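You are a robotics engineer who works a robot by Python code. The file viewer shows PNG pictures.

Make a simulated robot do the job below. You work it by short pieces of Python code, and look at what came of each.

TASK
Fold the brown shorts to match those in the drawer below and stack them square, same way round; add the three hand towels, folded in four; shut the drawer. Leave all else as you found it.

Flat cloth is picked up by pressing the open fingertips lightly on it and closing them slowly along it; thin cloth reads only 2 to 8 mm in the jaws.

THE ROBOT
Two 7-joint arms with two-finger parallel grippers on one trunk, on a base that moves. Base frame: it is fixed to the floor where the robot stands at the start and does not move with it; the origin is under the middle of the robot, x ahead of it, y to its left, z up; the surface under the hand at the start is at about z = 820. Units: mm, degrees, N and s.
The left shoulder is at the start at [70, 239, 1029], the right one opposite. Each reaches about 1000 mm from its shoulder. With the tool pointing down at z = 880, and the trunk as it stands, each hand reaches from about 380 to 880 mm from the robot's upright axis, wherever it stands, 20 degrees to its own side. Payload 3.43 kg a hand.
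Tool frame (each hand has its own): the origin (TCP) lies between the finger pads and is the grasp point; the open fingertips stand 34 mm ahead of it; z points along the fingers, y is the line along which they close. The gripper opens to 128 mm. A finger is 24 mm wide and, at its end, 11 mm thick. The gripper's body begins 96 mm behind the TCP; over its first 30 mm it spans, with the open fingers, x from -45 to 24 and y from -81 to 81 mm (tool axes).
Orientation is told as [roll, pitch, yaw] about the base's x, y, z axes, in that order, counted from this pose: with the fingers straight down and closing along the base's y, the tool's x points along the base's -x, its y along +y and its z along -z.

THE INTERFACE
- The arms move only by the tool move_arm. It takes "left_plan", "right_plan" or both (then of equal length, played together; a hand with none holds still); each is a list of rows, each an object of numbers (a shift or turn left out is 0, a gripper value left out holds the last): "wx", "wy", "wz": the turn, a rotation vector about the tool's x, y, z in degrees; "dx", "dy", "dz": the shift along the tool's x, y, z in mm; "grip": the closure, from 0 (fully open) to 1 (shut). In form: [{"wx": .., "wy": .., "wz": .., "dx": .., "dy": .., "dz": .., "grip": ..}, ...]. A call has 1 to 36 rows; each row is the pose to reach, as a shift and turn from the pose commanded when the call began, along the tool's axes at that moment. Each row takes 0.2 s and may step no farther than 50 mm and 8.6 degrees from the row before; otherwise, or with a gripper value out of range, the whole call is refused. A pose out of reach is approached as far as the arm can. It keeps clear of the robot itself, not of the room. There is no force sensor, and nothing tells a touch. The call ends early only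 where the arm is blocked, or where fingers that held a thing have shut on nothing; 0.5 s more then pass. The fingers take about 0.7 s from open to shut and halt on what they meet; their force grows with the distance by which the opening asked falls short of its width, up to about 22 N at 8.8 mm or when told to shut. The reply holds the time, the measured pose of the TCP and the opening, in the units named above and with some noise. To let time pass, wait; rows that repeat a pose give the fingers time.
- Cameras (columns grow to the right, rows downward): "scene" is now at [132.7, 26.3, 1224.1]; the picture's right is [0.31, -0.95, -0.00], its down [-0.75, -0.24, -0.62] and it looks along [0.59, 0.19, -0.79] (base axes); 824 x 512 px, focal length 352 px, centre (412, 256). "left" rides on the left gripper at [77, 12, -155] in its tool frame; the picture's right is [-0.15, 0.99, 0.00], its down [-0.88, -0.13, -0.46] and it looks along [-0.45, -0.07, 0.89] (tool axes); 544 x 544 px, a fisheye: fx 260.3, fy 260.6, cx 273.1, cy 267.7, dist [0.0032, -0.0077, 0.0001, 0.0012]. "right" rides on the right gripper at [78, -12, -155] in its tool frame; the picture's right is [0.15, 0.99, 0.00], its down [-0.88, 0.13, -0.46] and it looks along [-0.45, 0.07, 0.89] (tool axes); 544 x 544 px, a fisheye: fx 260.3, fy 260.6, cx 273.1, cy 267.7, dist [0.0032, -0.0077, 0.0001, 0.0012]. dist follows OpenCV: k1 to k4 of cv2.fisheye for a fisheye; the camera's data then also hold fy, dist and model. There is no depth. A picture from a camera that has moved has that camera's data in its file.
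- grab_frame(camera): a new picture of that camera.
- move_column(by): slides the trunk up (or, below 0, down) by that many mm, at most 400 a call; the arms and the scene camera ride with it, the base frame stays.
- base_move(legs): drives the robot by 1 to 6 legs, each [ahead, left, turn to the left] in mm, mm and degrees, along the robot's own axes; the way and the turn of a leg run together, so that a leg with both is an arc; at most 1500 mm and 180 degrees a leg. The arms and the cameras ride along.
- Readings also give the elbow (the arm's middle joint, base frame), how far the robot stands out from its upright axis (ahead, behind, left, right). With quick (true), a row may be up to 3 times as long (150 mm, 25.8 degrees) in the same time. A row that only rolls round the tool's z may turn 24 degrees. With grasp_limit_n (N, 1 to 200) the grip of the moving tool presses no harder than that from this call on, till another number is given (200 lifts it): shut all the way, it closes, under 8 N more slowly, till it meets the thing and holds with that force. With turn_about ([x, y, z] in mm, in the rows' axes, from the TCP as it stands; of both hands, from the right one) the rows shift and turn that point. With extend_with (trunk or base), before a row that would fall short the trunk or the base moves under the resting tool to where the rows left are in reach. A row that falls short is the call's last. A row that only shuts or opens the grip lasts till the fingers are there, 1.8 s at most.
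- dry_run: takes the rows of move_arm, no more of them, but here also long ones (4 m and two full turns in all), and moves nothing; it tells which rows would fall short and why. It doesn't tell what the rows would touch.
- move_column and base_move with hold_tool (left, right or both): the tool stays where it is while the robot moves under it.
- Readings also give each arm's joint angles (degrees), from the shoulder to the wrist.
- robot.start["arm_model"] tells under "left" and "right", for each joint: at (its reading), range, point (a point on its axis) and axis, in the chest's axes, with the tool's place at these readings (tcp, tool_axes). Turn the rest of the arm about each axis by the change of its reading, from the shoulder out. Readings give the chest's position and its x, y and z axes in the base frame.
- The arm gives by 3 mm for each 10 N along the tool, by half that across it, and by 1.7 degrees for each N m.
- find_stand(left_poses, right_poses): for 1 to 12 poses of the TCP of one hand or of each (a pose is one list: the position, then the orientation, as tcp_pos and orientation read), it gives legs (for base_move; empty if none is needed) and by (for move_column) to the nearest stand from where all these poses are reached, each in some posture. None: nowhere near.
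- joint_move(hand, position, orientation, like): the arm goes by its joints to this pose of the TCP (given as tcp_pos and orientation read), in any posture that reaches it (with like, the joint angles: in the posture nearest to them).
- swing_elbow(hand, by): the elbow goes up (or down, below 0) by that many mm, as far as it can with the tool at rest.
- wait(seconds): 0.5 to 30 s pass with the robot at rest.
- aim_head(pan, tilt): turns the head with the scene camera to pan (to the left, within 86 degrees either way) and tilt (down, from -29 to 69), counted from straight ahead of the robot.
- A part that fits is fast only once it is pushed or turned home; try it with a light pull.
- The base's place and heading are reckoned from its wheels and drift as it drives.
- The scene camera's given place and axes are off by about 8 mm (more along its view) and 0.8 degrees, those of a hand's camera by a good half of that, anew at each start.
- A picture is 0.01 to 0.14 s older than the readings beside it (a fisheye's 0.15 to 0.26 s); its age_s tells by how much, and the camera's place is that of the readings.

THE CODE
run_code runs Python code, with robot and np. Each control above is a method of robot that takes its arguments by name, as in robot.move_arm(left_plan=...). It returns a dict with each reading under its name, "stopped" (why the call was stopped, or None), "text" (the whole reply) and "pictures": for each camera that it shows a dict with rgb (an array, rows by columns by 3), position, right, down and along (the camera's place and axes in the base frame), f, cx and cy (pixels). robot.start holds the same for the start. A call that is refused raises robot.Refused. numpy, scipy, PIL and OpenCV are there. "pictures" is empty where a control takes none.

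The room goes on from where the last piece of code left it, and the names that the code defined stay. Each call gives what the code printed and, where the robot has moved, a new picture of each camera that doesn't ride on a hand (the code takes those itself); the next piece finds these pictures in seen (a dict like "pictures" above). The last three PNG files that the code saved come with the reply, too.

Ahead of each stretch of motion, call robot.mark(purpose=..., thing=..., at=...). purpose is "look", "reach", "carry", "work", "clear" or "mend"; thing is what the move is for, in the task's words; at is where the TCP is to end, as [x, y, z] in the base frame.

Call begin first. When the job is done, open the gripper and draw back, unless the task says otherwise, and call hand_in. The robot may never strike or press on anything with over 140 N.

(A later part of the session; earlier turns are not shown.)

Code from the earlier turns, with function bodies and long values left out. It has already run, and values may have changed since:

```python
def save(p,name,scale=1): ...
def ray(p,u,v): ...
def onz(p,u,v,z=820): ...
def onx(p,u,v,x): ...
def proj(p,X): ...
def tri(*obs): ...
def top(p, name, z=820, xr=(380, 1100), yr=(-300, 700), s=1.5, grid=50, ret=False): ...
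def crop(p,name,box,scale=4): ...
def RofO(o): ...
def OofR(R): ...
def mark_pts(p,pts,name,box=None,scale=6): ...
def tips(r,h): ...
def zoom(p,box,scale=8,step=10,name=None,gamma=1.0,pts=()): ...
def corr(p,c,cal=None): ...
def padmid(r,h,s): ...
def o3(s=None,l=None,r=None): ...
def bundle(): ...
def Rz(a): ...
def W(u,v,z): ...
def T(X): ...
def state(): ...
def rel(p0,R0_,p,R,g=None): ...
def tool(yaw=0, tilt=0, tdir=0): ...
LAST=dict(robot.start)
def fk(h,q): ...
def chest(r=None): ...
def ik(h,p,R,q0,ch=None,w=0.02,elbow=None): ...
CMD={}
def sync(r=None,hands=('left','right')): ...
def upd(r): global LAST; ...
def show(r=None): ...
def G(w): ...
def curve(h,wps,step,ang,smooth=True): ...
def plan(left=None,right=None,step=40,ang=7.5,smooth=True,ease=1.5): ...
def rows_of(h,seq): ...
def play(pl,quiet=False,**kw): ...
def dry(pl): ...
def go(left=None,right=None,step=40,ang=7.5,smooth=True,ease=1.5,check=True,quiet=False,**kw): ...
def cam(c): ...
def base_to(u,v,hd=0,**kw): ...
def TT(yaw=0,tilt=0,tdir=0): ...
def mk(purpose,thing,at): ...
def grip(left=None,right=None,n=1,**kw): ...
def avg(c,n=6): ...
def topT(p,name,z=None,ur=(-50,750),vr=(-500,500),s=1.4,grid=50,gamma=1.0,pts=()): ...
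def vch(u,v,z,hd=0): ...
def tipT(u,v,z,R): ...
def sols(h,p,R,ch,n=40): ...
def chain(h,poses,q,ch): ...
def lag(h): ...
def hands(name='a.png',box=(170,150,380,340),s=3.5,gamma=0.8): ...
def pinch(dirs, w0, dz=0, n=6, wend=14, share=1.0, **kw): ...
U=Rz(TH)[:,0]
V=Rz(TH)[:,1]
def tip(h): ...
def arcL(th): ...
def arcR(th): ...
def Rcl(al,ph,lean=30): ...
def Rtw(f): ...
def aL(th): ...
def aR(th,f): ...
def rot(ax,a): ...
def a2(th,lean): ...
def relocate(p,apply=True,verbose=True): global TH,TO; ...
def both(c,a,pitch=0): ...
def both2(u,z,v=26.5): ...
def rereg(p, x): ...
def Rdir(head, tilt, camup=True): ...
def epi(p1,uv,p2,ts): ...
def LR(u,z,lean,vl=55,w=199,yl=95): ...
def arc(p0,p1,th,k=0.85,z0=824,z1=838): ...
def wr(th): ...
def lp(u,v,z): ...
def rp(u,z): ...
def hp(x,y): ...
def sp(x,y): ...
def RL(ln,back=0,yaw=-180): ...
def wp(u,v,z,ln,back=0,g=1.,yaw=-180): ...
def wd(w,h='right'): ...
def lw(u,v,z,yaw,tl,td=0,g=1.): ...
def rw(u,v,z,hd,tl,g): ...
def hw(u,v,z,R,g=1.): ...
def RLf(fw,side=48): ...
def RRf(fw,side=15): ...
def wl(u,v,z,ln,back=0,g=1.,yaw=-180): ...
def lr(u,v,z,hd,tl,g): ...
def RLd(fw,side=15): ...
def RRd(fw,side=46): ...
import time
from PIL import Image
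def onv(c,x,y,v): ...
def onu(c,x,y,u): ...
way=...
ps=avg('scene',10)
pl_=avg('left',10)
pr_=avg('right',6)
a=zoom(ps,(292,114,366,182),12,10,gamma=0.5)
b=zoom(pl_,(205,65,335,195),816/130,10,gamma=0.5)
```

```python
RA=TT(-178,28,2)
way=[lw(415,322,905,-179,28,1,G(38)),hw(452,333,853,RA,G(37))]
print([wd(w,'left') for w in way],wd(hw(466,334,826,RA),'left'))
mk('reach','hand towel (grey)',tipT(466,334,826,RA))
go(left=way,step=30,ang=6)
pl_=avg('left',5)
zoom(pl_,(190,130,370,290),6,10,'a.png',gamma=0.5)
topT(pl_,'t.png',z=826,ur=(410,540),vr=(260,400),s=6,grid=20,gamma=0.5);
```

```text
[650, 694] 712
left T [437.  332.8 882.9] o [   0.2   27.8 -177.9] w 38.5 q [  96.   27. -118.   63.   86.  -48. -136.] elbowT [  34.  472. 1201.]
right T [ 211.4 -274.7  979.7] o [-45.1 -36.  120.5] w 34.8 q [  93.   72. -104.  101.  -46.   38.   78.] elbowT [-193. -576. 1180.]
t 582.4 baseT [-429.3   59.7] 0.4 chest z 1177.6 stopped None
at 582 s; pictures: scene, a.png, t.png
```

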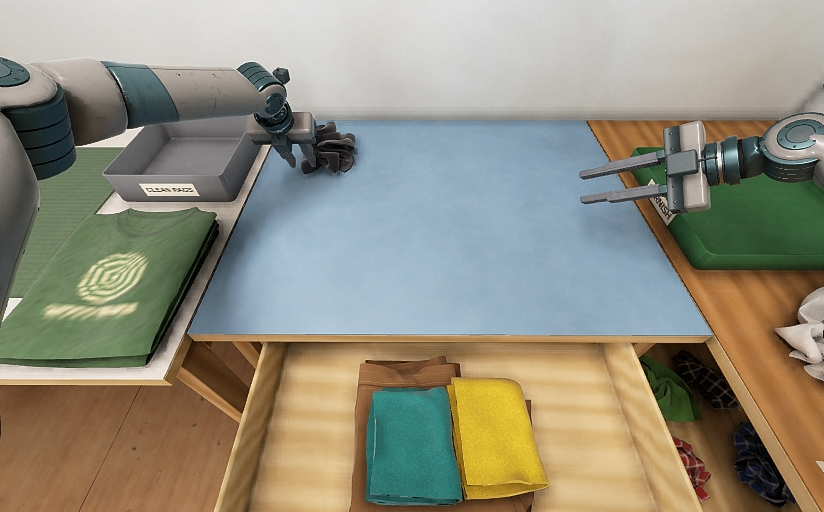

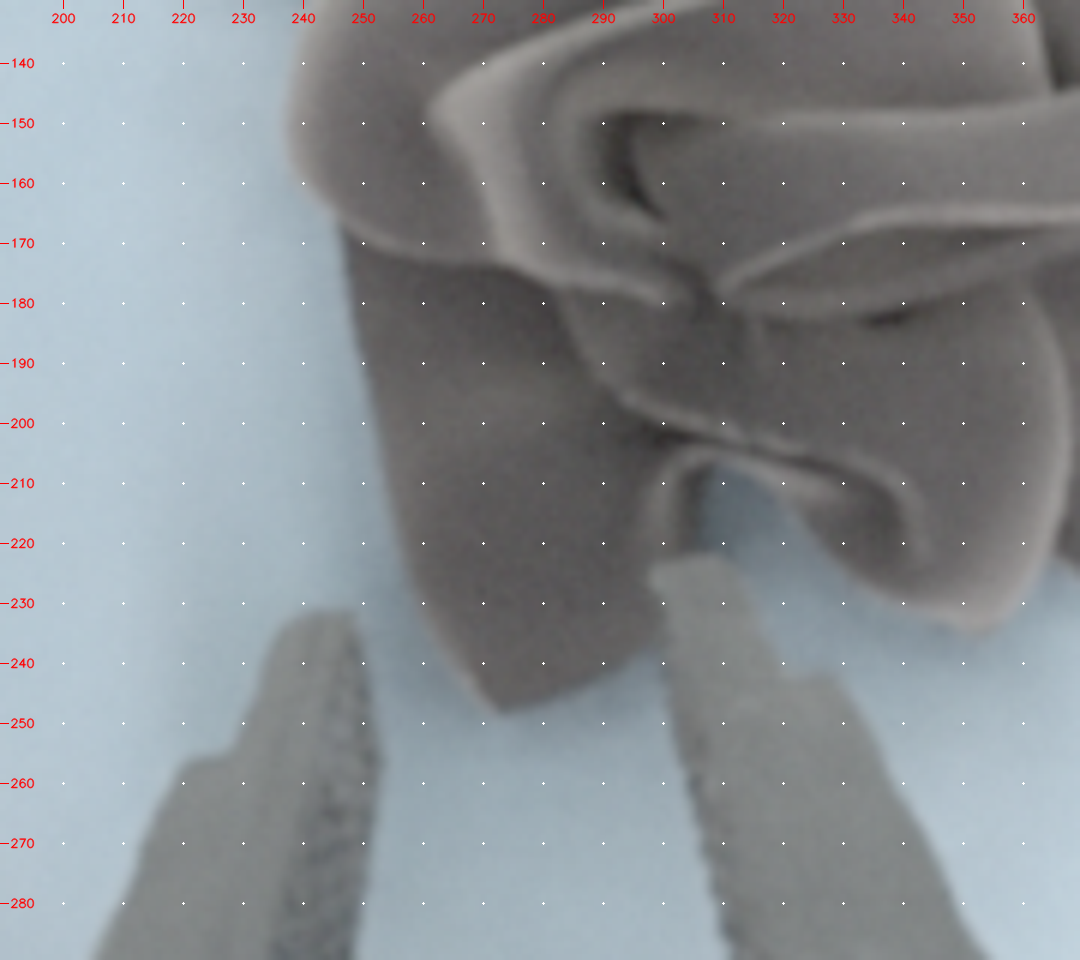

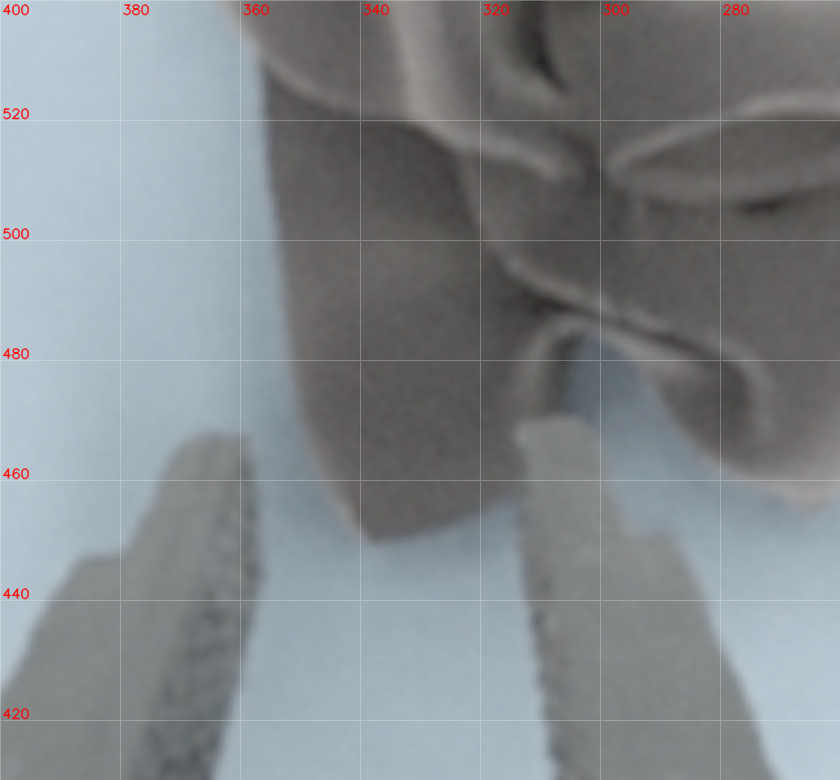

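```python
go(left=[hw(468,335,825.3,RA,G(36))],step=16,quiet=True);print(lag('left'),LAST['left_grip_width'])
p0=avg('left',3)
d=RA[:,1]*(1 if RA[:,1]@V<0 else -1)
mk('work','hand towel (grey)',CMD['left'][0]+d*10)
pinch({'left':d},36,n=5,wend=13,share=0.7)
print(lag('left'),LAST['left_grip_width'])
p1=avg('left',3)
Image.fromarray(np.hstack([zoom(p0,(200,150,370,300),4.5,0,gamma=0.5),zoom(p1,(200,150,370,300),4.5,0,gamma=0.5)])).save('a.png')
```

```text
[ 0.5 -0.3  1.2] 35.4
[0.8 0.2 0.8] 11.4
at 586 s; pictures: scene, a.png
```

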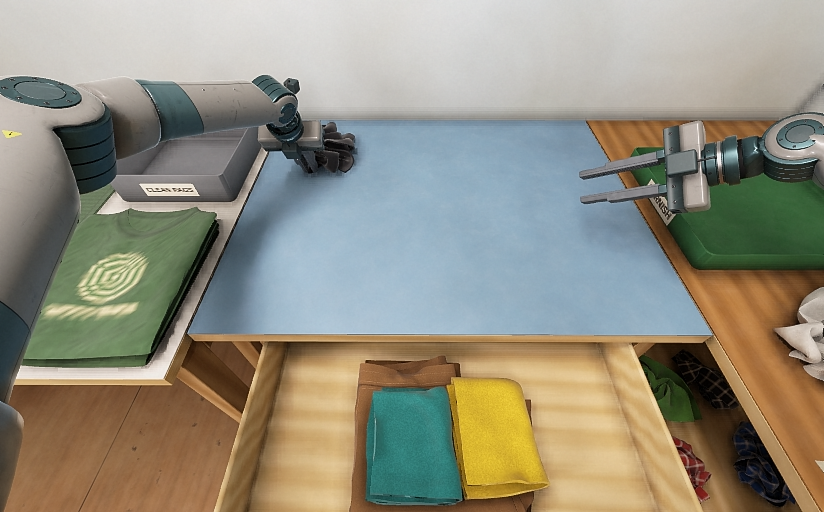

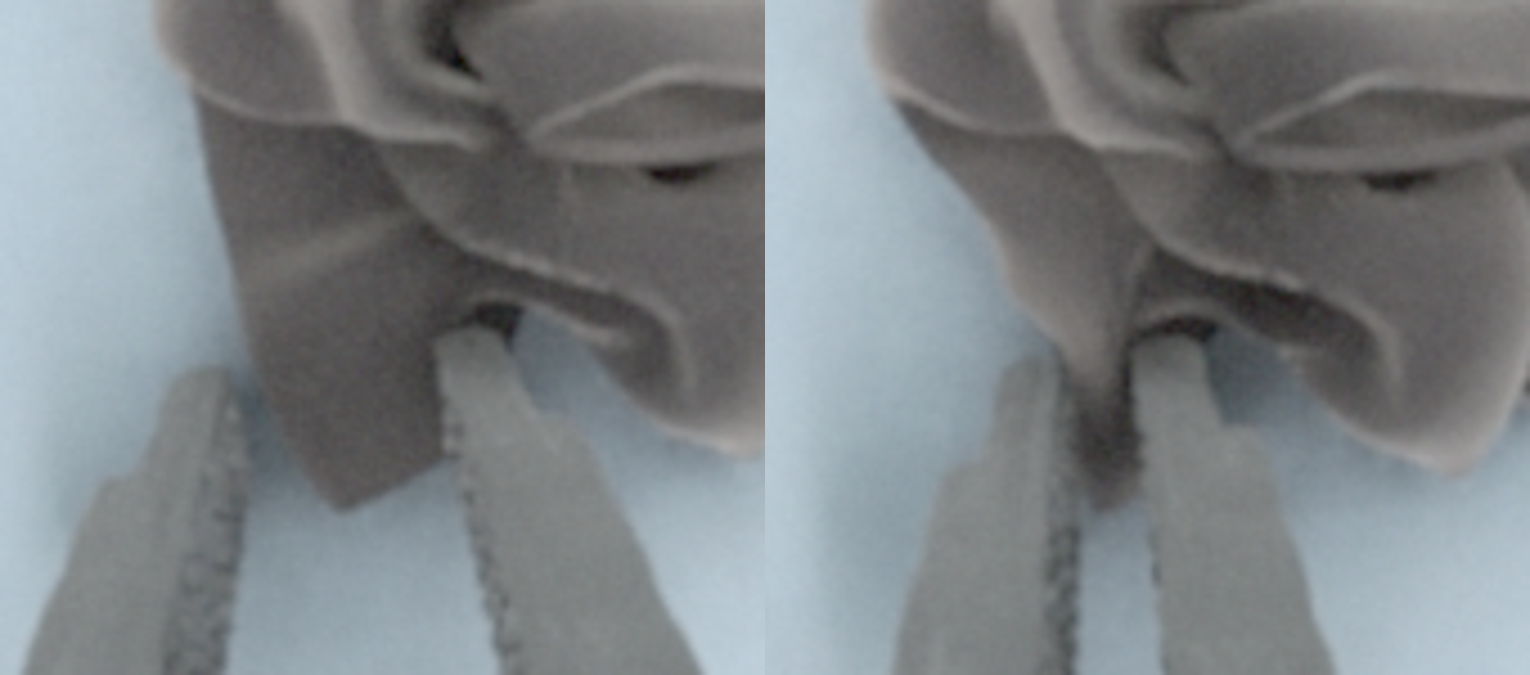

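```python
t0=T(CMD['left'][0]+CMD['left'][1][:,2]*34)
Lw=[lw(t0[0]-10,t0[1]-3,880,-177,28,2),lw(420,295,1000,-165,29,0),lw(355,235,1140,-145,31,0),lw(290,170,1258,-125,33,0)]
print(T(CMD['right'][0]+CMD['right'][1][:,2]*34))
Rw=[hw(222,-235,963,rot(V,-33)@TT(-272,48,88),G(36)),hw(212,-160,978,rot(V,-22)@TT(-282,58,78),G(38)),hw(200,-70,992,rot(V,-10)@TT(-292,68,68),G(40)),lr(195,5,1000,60,78,G(40))]
print([wd(w,'left') for w in Lw],[wd(w) for w in Rw])
mk('carry','hand towel (grey)',Lw[-1][0])
go(left=Lw,right=Rw,step=30,ang=6,ease=2.5)
time.sleep(3)
ps=cam('scene');pr_=avg('right',3);pl_=avg('left',3)
zoom(ps,(270,20,470,250),4,10,'b.png',gamma=0.5)
Image.fromarray(np.hstack([zoom(pl_,(100,80,400,400),2.6,20,gamma=0.5),zoom(pr_,(130,60,430,380),2.6,20,gamma=0.5)])).save('a.png')
```

```text
[ 224.6 -250.5  960.8]
[696, 650, 604, 592] [549, 527, 482, 448]
left T [ 272.2  170.7 1286.2] o [  28.    18.1 -120.4] w 5.2 q [ 132.   24. -107.   88.   99.  -77.  -63.] elbowT [ -55.  446. 1444.]
right T [ 178.6  -23.8 1006.2] o [ -1.4 -77.9  61.4] w 40.8 q [  85.   56. -104.  122.  -25.   -8.  104.] elbowT [ -90. -513. 1146.]
t 590.4 baseT [-429.4   59.6] 0.4 chest z 1178.1 stopped None
at 595 s; pictures: scene, b.png, a.png
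```

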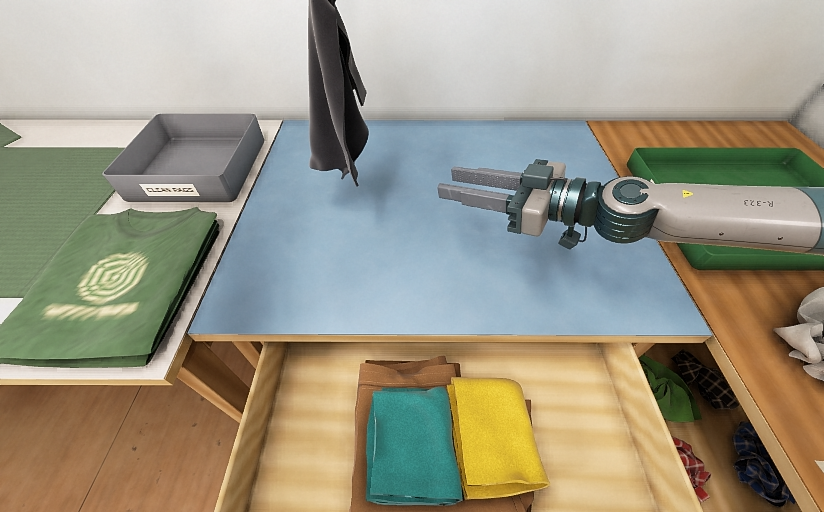

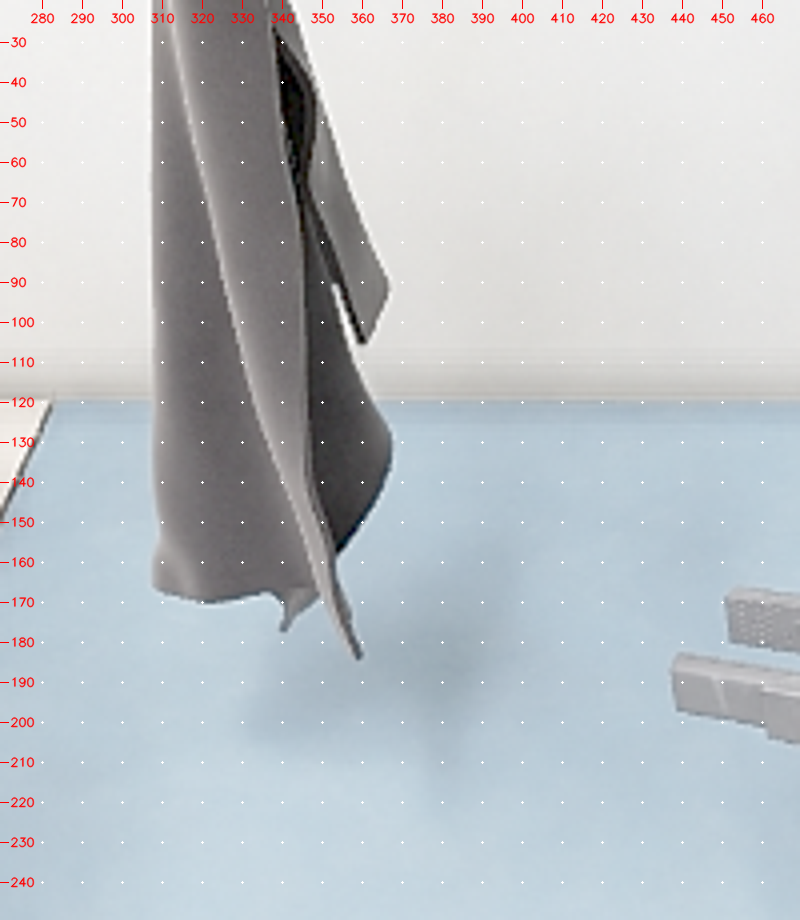

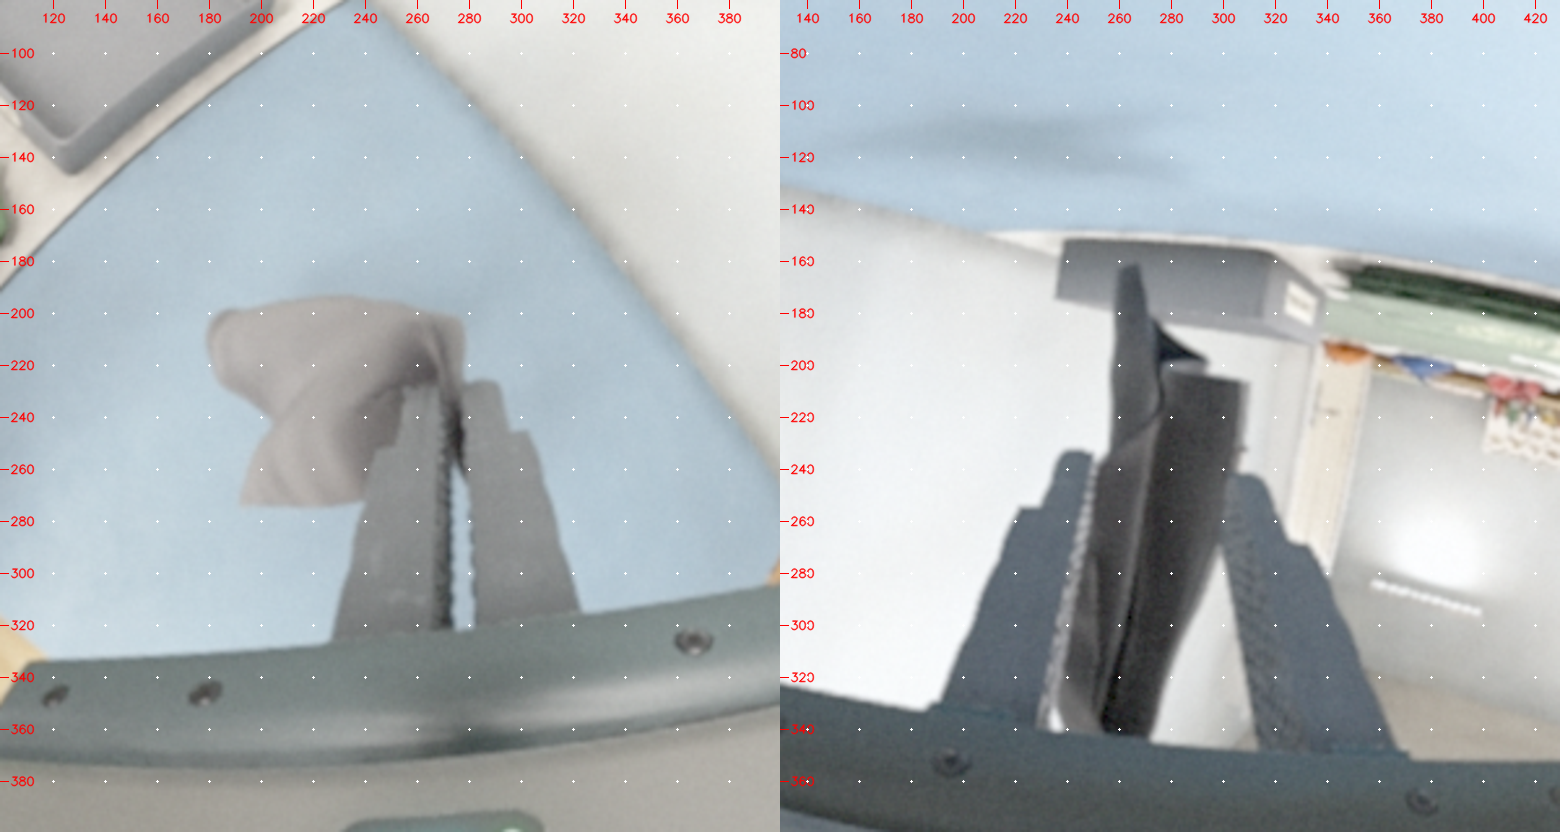

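```python
time.sleep(2)
ps=avg('scene',3);pr_=avg('right',5);pl_=avg('left',5)
def stretch(c,lo=30,hi=190): return np.clip((c.astype(float)-lo)*255/(hi-lo),0,255).astype(np.uint8)
a=zoom(ps,(290,0,390,200),5,10,gamma=0.45);b=zoom(pr_,(225,150,325,350),5,10,gamma=0.45);c=zoom(pl_,(170,130,290,330),5,10,gamma=0.8)
Image.fromarray(np.hstack([a,b,c])).save('a.png')
tp=T(CMD['left'][0]+CMD['left'][1][:,2]*34)
for nm,ob in [('near tip',[(ps,359,184),(pl_,192,274)]),('near tip r',[(ps,359,184),(pr_,307,206)]),('low tip',[(ps,340,177),(pr_,265,162)]),('high tip',[(ps,360,106),(pr_,258,234)]),('high tip2',[(ps,360,106),(pr_,257,280)])]:
    X,e=tri(*ob);print(nm,T(X).round(),e,round(np.linalg.norm(T(X)-tp)))
for q in [(360,106),(367,92),(359,184),(340,177),(309,166),(367,133)]:
    P=[onu(ps,*q,u) for u in(220,260,300,340)];print(q,[(p.round().tolist(),proj(pr_,W(*p)).round().tolist()) for p in P])
```

```text
near tip [231. 164. 961.] [3.4, 3.4] 303
near tip r [233. 161. 961.] [0.1, 0.1] 303
low tip [345. 221. 893.] [2.0, 2.0] 372
high tip [ 325.  168. 1037.] [25.3, 25.3] 224
high tip2 [ 288.  150. 1082.] [0.3, 0.3] 177
(360, 106) [([220.0, 139.0, 1117.0], [291.0, 318.0]), ([260.0, 146.0, 1097.0], [270.0, 295.0]), ([300.0, 152.0, 1076.0], [252.0, 274.0]), ([340.0, 158.0, 1056.0], [235.0, 255.0])]
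(367, 92) [([220.0, 127.0, 1138.0], [284.0, 334.0]), ([260.0, 132.0, 1119.0], [264.0, 312.0]), ([300.0, 137.0, 1100.0], [244.0, 291.0]), ([340.0, 143.0, 1081.0], [227.0, 272.0])]
(359, 184) [([220.0, 158.0, 971.0], [314.0, 215.0]), ([260.0, 166.0, 939.0], [293.0, 188.0]), ([300.0, 174.0, 907.0], [275.0, 166.0]), ([340.0, 182.0, 875.0], [258.0, 146.0])]
(340, 177) [([220.0, 190.0, 987.0], [319.0, 226.0]), ([260.0, 200.0, 956.0], [300.0, 202.0]), ([300.0, 211.0, 925.0], [283.0, 180.0]), ([340.0, 221.0, 895.0], [268.0, 162.0])]
(309, 166) [([220.0, 240.0, 1010.0], [326.0, 239.0]), ([260.0, 254.0, 981.0], [309.0, 218.0]), ([300.0, 268.0, 952.0], [294.0, 199.0]), ([340.0, 283.0, 923.0], [281.0, 182.0])]
(367, 133) [([220.0, 133.0, 1073.0], [294.0, 290.0]), ([260.0, 139.0, 1049.0], [273.0, 265.0]), ([300.0, 145.0, 1025.0], [254.0, 242.0]), ([340.0, 151.0, 1001.0], [236.0, 221.0])]
at 595 s; pictures: a.png
```

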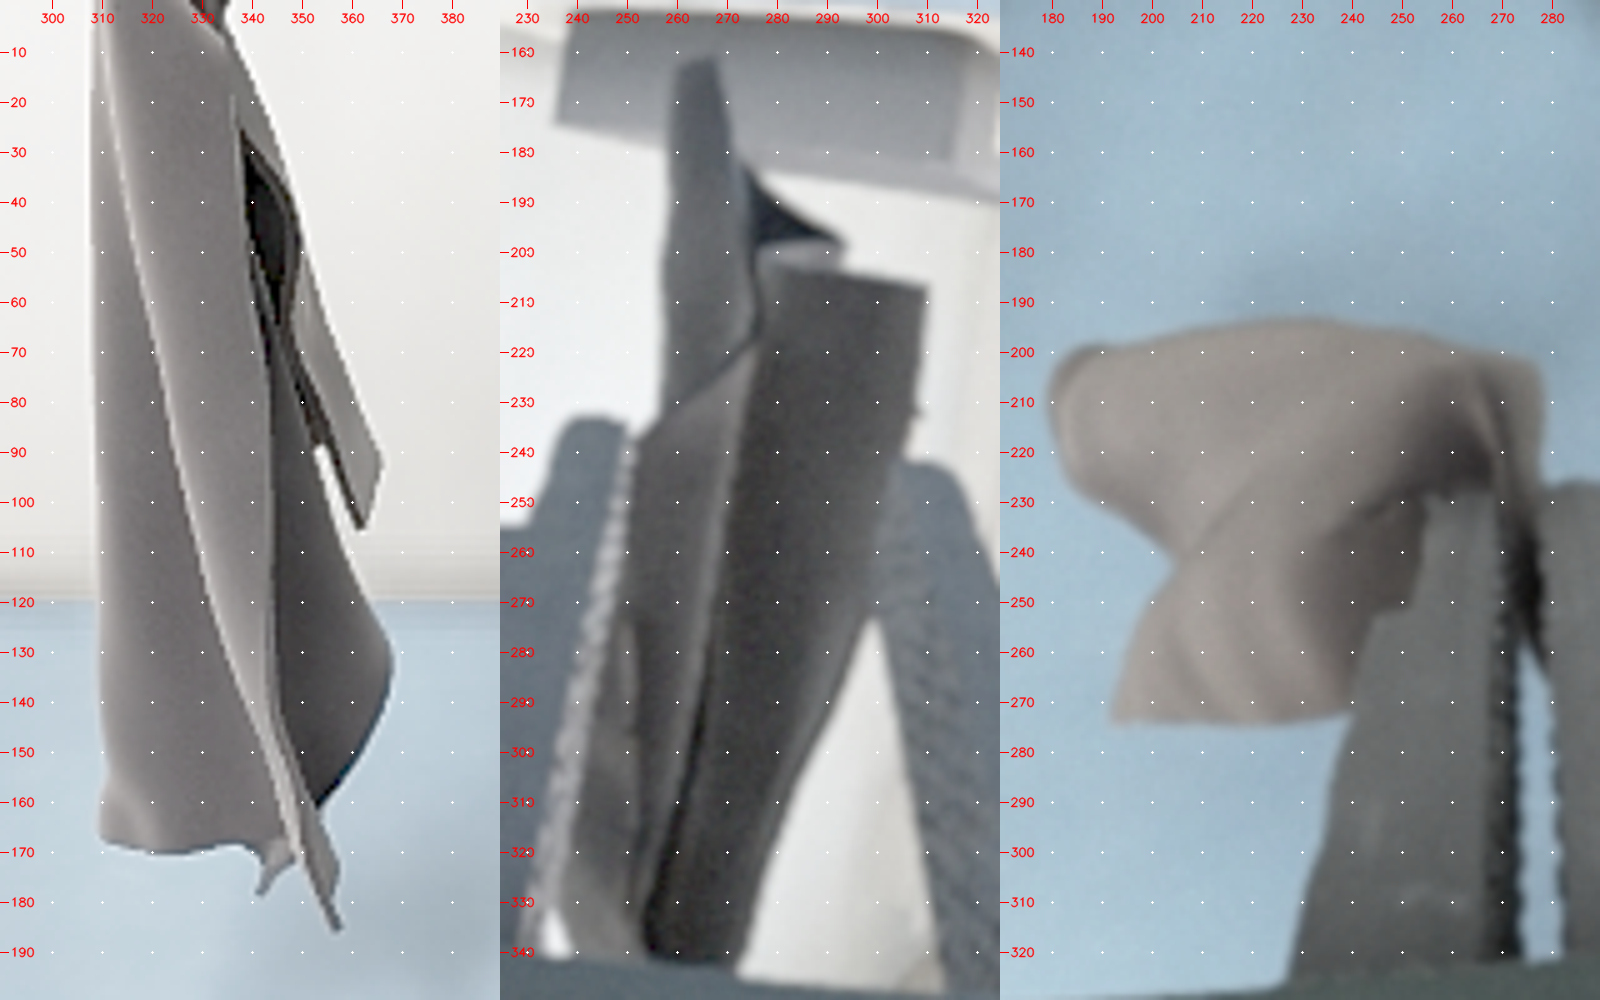

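```python
Lw=[lw(290,170,1258,-80,33,45)]
Rw=[lr(208,52,990,56,80,G(38))]
mk('reach','hand towel (grey)',lr(271,146,979,56,80,0)[0])
go(left=Lw,right=Rw,step=20,ang=4,ease=3)
time.sleep(3)
def three(sb,rb,lb,sc=5):
    global ps,pr_,pl_
    pr_=avg('right',4);ps=avg('scene',2);pl_=avg('left',3)
    ims=[zoom(ps,sb,sc,10,gamma=0.45),zoom(pr_,rb,sc,10,gamma=0.45),zoom(pl_,lb,sc,10,gamma=0.8)]
    H=min(i.shape[0] for i in ims);Image.fromarray(np.hstack([i[:H] for i in ims])).save('a.png')
three((300,20,420,220),(225,130,325,330),(170,130,280,330))
```

```text
left T [ 277.   157.5 1286.1] o [ 27.9  18.4 -75.5] w 5.5 q [ 134.    7. -116.   71.  104.  -94.  -28.] elbowT [ -40.  323. 1466.]
right T [189.8  25.1 995.4] o [  0.1 -79.8  55.9] w 37.7 q [  82.   48. -104.  122.  -23.  -20.  102.] elbowT [ -51. -475. 1128.]
t 599.1 baseT [-429.4   59.6] 0.4 chest z 1178.2 stopped None
at 601 s; pictures: scene, a.png
```

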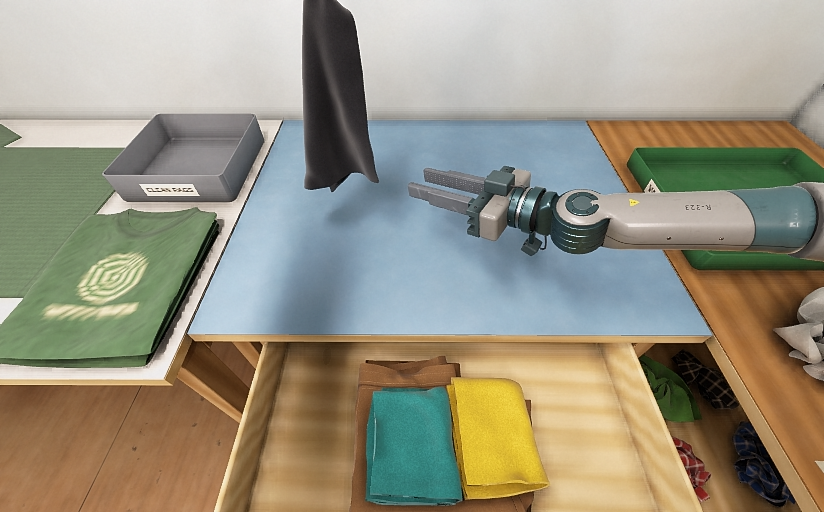

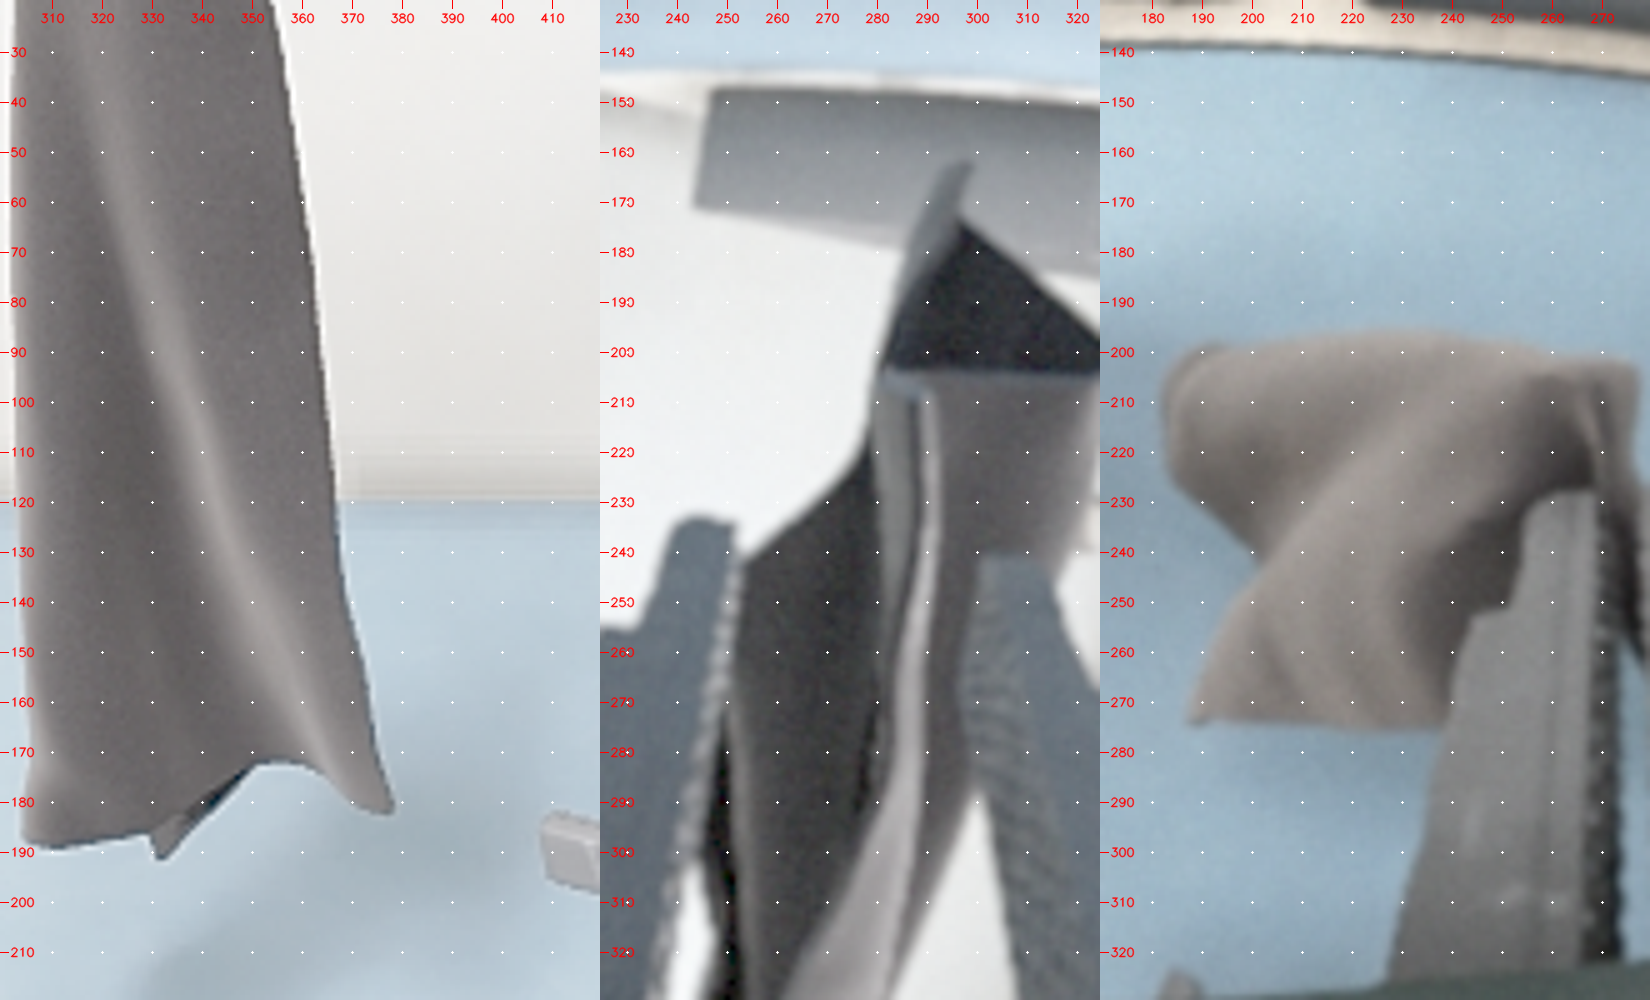

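```python
tp=T(CMD['left'][0]+CMD['left'][1][:,2]*34)
for nm,ob in [('B',[(ps,378.5,182),(pr_,290,208.5)]),('B3',[(ps,378.5,182),(pr_,290,208.5),(pl_,186.5,274.5)]),('rim1',[(ps,375,165),(pr_,291,228)]),('rim2',[(ps,368,137),(pr_,287,262)]),('in',[(ps,356,172),(pr_,281,204)])]:
    X,e=tri(*ob);print(nm,T(X).round(1),e,round(np.linalg.norm(T(X)-tp)))
fr=[]
for i in range(5):
    q=cam('right');fr.append(zoom(q,(255,180,315,290),5,10,gamma=0.45));time.sleep(0.25)
Image.fromarray(np.hstack(fr)).save('a.png')
```

```text
B [239.8 124.8 959.6] [0.4, 0.4] 306
B3 [239.4 125.6 959.6] [1.1, 0.5, 1.3] 306
rim1 [244.  132.1 986.5] [7.5, 7.5] 278
rim2 [ 251.4  143.5 1033.6] [12.4, 12.4] 229
in [276.3 170.3 957.5] [1.7, 1.7] 301
at 601 s; pictures: a.png
```

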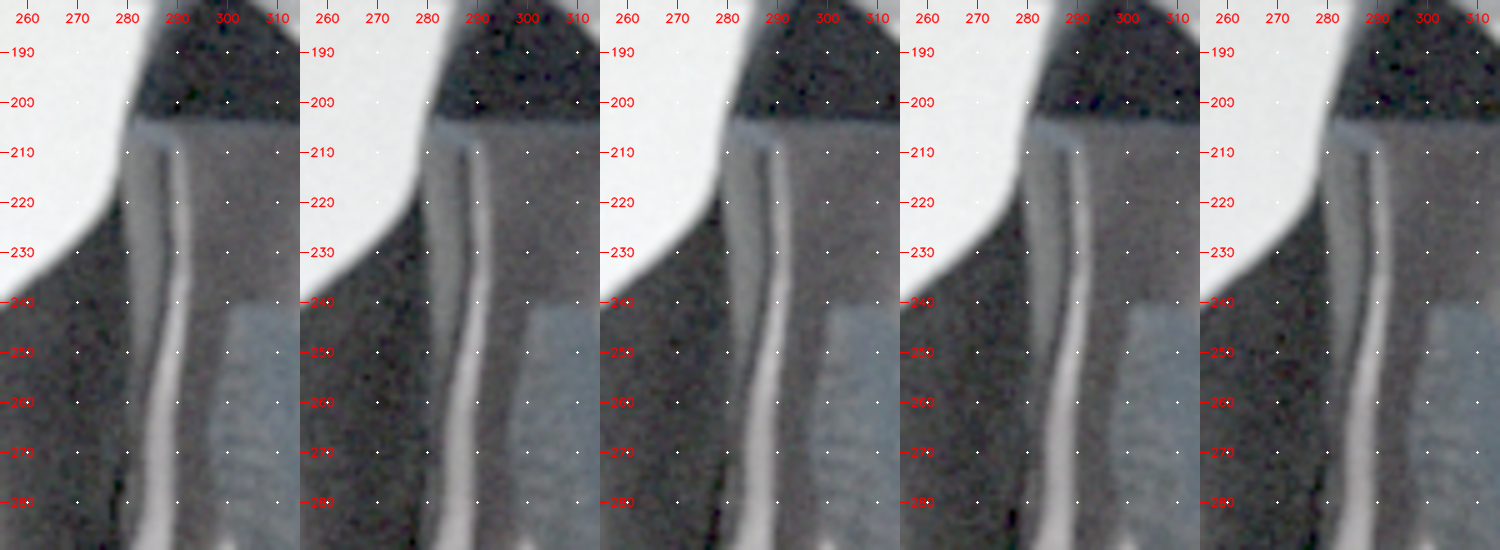

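```python
hd=52;dv=np.array([np.cos(np.radians(hd)),np.sin(np.radians(hd))]);rim=np.array([241.,129.])
way=[lr(*(rim-35*dv),986,hd+1,80,G(34)),lr(*(rim+28*dv),976,hd,80,G(32))]
mk('reach','hand towel (grey)',way[-1][0])
go(right=way,step=20,ang=5)
three((320,90,420,230),(225,170,325,310),(160,190,270,330),6)
```

```text
left T [ 277.4  158.4 1286.2] o [ 27.9  18.4 -75.5] w 5.5 q [ 134.    7. -116.   70.  104.  -94.  -28.] elbowT [ -41.  323. 1465.]
right T [238.8 125.7 981.8] o [ -0.4 -80.2  52.8] w 31.7 q [  82.   32. -105.  112.  -20.  -30.  103.] elbowT [  20. -375. 1119.]
t 602.6 baseT [-429.4   59.6] 0.4 chest z 1177.1 stopped None
at 603 s; pictures: scene, a.png
```

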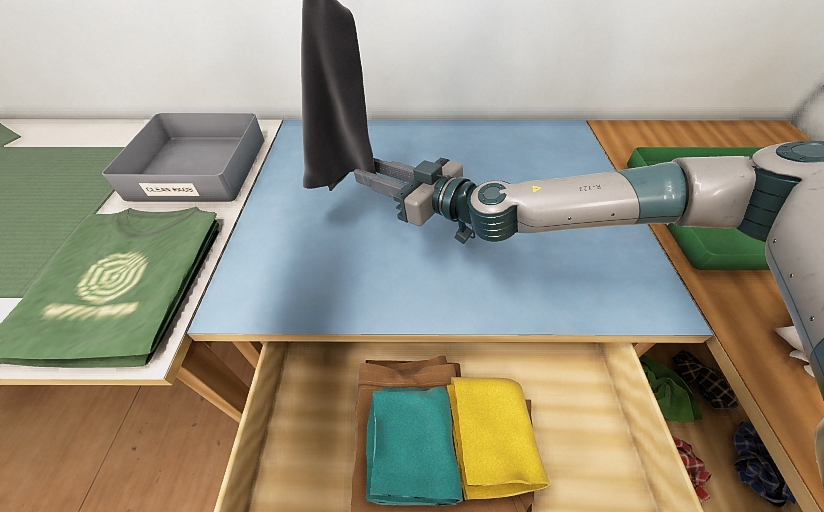

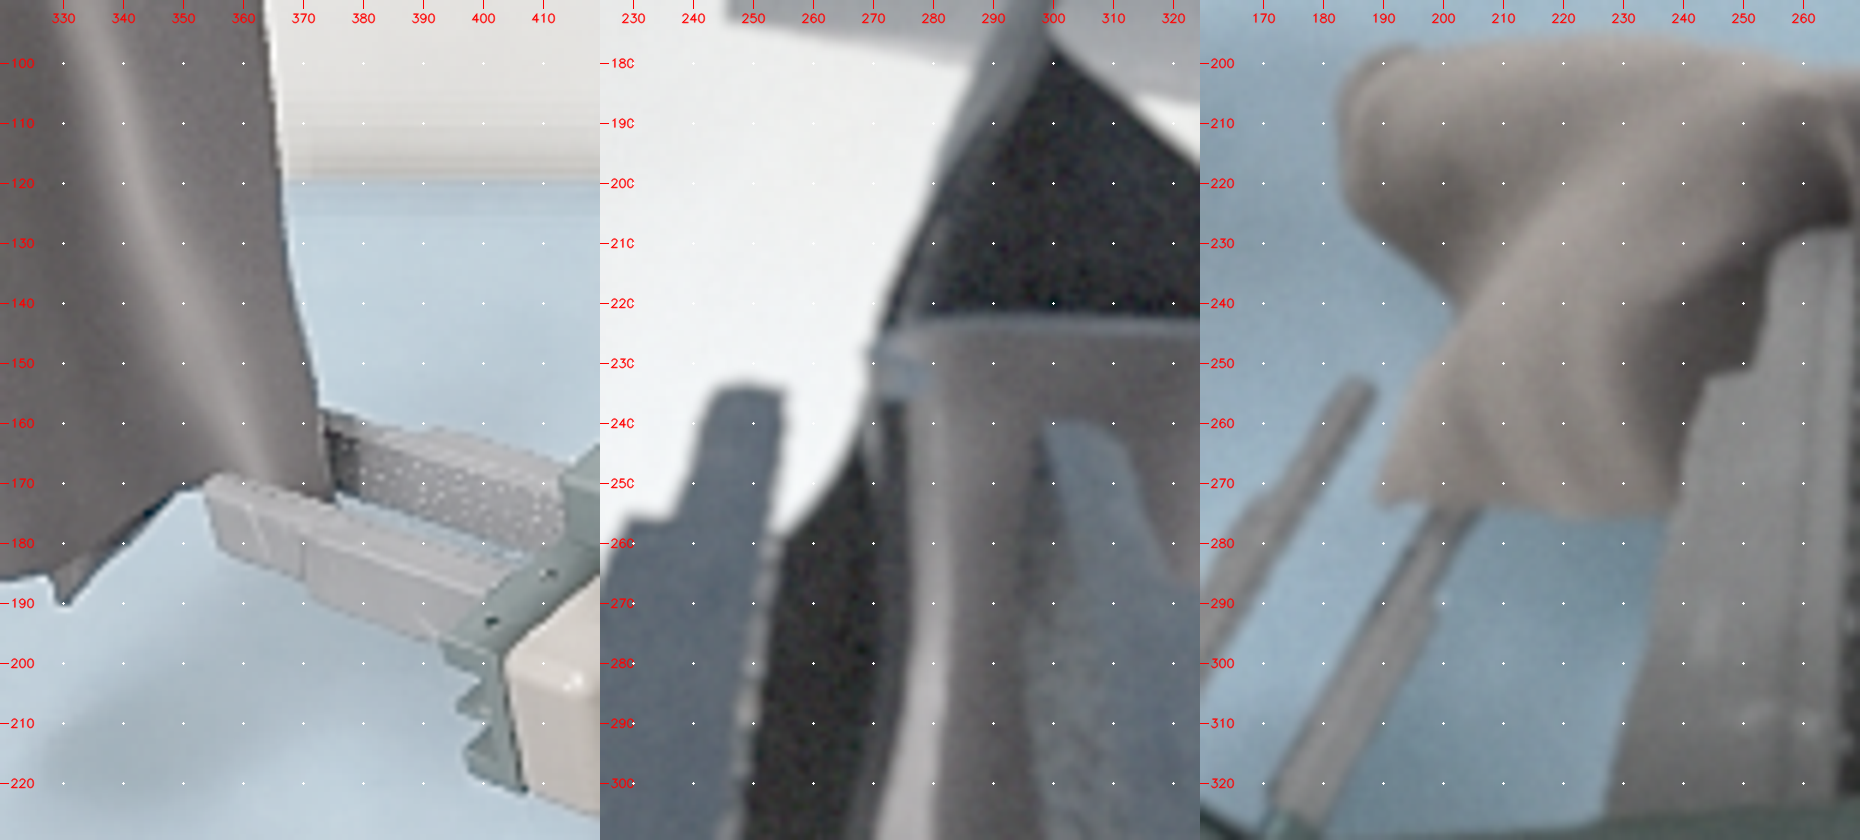

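```python
grip(right=G(14),n=1);grip(right=1.0)
print(LAST['left_grip_width'],LAST['right_grip_width'])
Lw=[lw(282,190,1254,-83,33,10),hw(268,222,1205,rot(V,-22)@TT(-88,28,-88)),hw(250,248,1115,RLd(15,45))]
Rw=[lr(245,85,1003,64,62,1.),hw(245,5,1050,rot(V,-8)@TT(-280,36,80)),hw(250,-35,1115,RRd(15,14))]
pl=plan(left=Lw,right=Rw,step=26,ang=6,ease=2)
ds=[round(np.linalg.norm((a[0]+a[1][:,2]*34)-(b[0]+b[1][:,2]*34))) for a,b in zip(pl['left'],pl['right'])]
print(ds)
if dry(pl) and max(ds)<288 and LAST['right_grip_width']>1.5:
    mk('work','hand towel (grey): spread',Rw[-1][0]);play(pl);time.sleep(2)
    ps=cam('scene');pr_=cam('right');pl_=cam('left')
    Image.fromarray(np.hstack([zoom(pl_,(120,60,420,360),2.6,0,gamma=0.6),zoom(pr_,(120,60,420,360),2.6,0,gamma=0.6)])).save('a.png')
    zoom(ps,(240,20,520,240),4.4,20,'b.png',gamma=0.5)
```

```text
5.5 4.7
[282, 279, 276, 275, 274, 272, 271, 270, 269, 268, 268, 267, 268, 271, 278, 283]
left T [ 244.9  273.3 1137.1] o [  20.7  -43.4 -104.3] w 5.5 q [106.  52. -96.  91. 131. -60. -64.] elbowT [ -85.  623. 1255.]
right T [ 242.1  -41.9 1146.5] o [-15.5 -13.5  93.7] w 4.7 q [ 142.   17. -145.   94.  -35.   45.  126.] elbowT [ -80. -286. 1488.]
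t 613.3 baseT [-429.4   59.6] 0.4 chest z 1178.0 stopped None
at 614 s; pictures: scene, a.png, b.png
```

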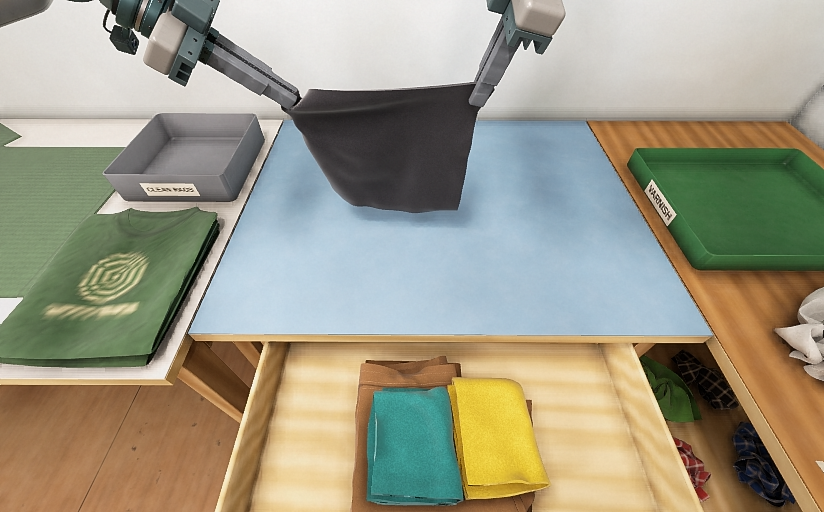

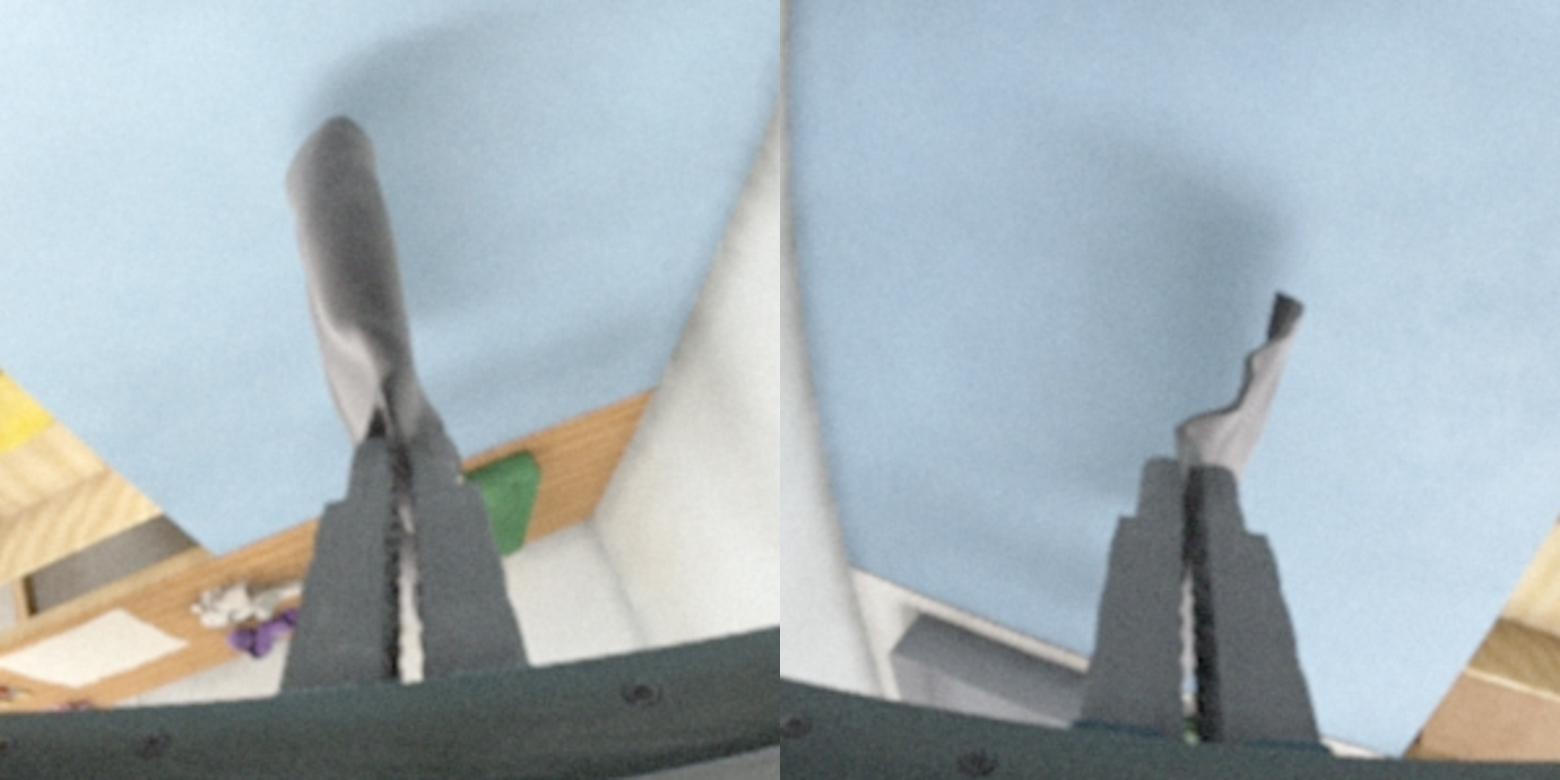

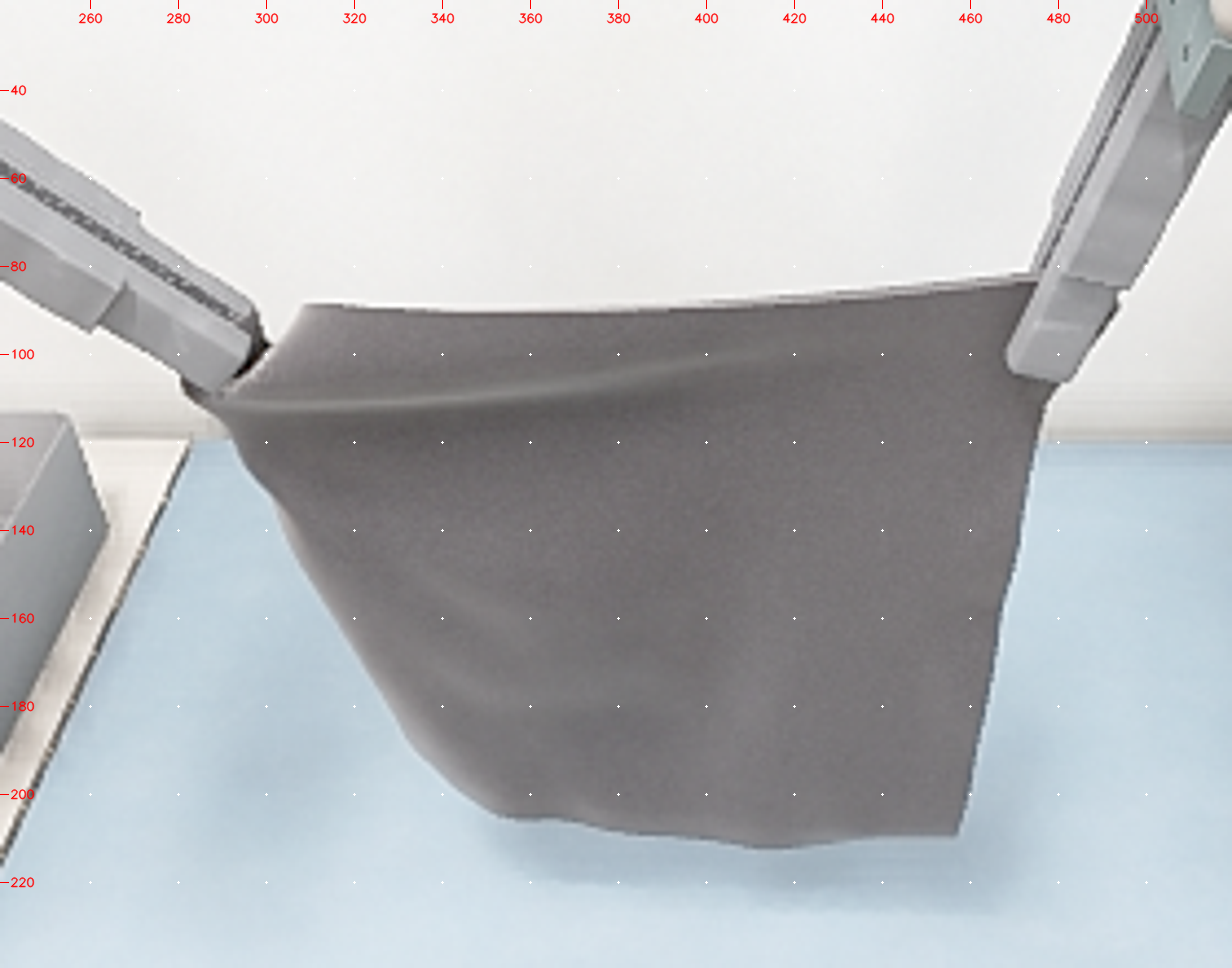

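```python
ps=avg('scene',8);pr_=avg('right',8);pl_=avg('left',8)
def stretch(c,lo,hi): return np.clip((c.astype(float)-lo)*255/(hi-lo),0,255).astype(np.uint8)
q=dict(ps);q['rgb']=stretch(np.asarray(ps['rgb']),25,95)
zoom(q,(270,70,490,220),7,10,'b.png')
a=zoom(pl_,(210,90,330,300),5,10,gamma=0.6);b=zoom(pr_,(240,150,360,360),5,10,gamma=0.6)
Image.fromarray(np.hstack([a,b])).save('a.png')
for nm,q in dict(A=(309,88),grip=(285,108),k1=(302,133),k2=(335,190),foldbot=(353,205),mid=(415,212),C=(457.5,209),Btop=(476,82)).items(): print(nm,[onu(ps,*q,u).round() for u in(235,255,275)])
X,e=tri((ps,457.5,209),(pr_,320,177));print('C',T(X),e)
X,e=tri((ps,353,205),(pl_,250,105));print('foldbot',T(X),e)
X,e=tri((ps,335,190),(pl_,250,105));print('k2',T(X),e)
```

```text
A [array([ 235.,  216., 1136.]), array([ 255.,  222., 1127.]), array([ 275.,  228., 1118.])]
grip [array([ 235.,  260., 1106.]), array([ 255.,  267., 1095.]), array([ 275.,  275., 1085.])]
k1 [array([ 235.,  244., 1063.]), array([ 255.,  251., 1051.]), array([ 275.,  258., 1039.])]
k2 [array([235., 210., 945.]), array([255., 216., 928.]), array([275., 221., 911.])]
foldbot [array([235., 181., 907.]), array([255., 185., 889.]), array([275., 190., 871.])]
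mid [array([235.,  58., 888.]), array([255.,  58., 870.]), array([275.,  58., 851.])]
C [array([235., -27., 897.]), array([255., -30., 878.]), array([275., -34., 860.])]
Btop [array([ 235.,  -29., 1145.]), array([ 255.,  -33., 1136.]), array([ 275.,  -36., 1128.])]
C [242.7 -26.7 890.7] [1.5, 1.5]
foldbot [297.8 191.8 855.3] [4.6, 4.6]
k2 [290.7 223.7 901.3] [2.7, 2.7]
at 614 s; pictures: b.png, a.png
```

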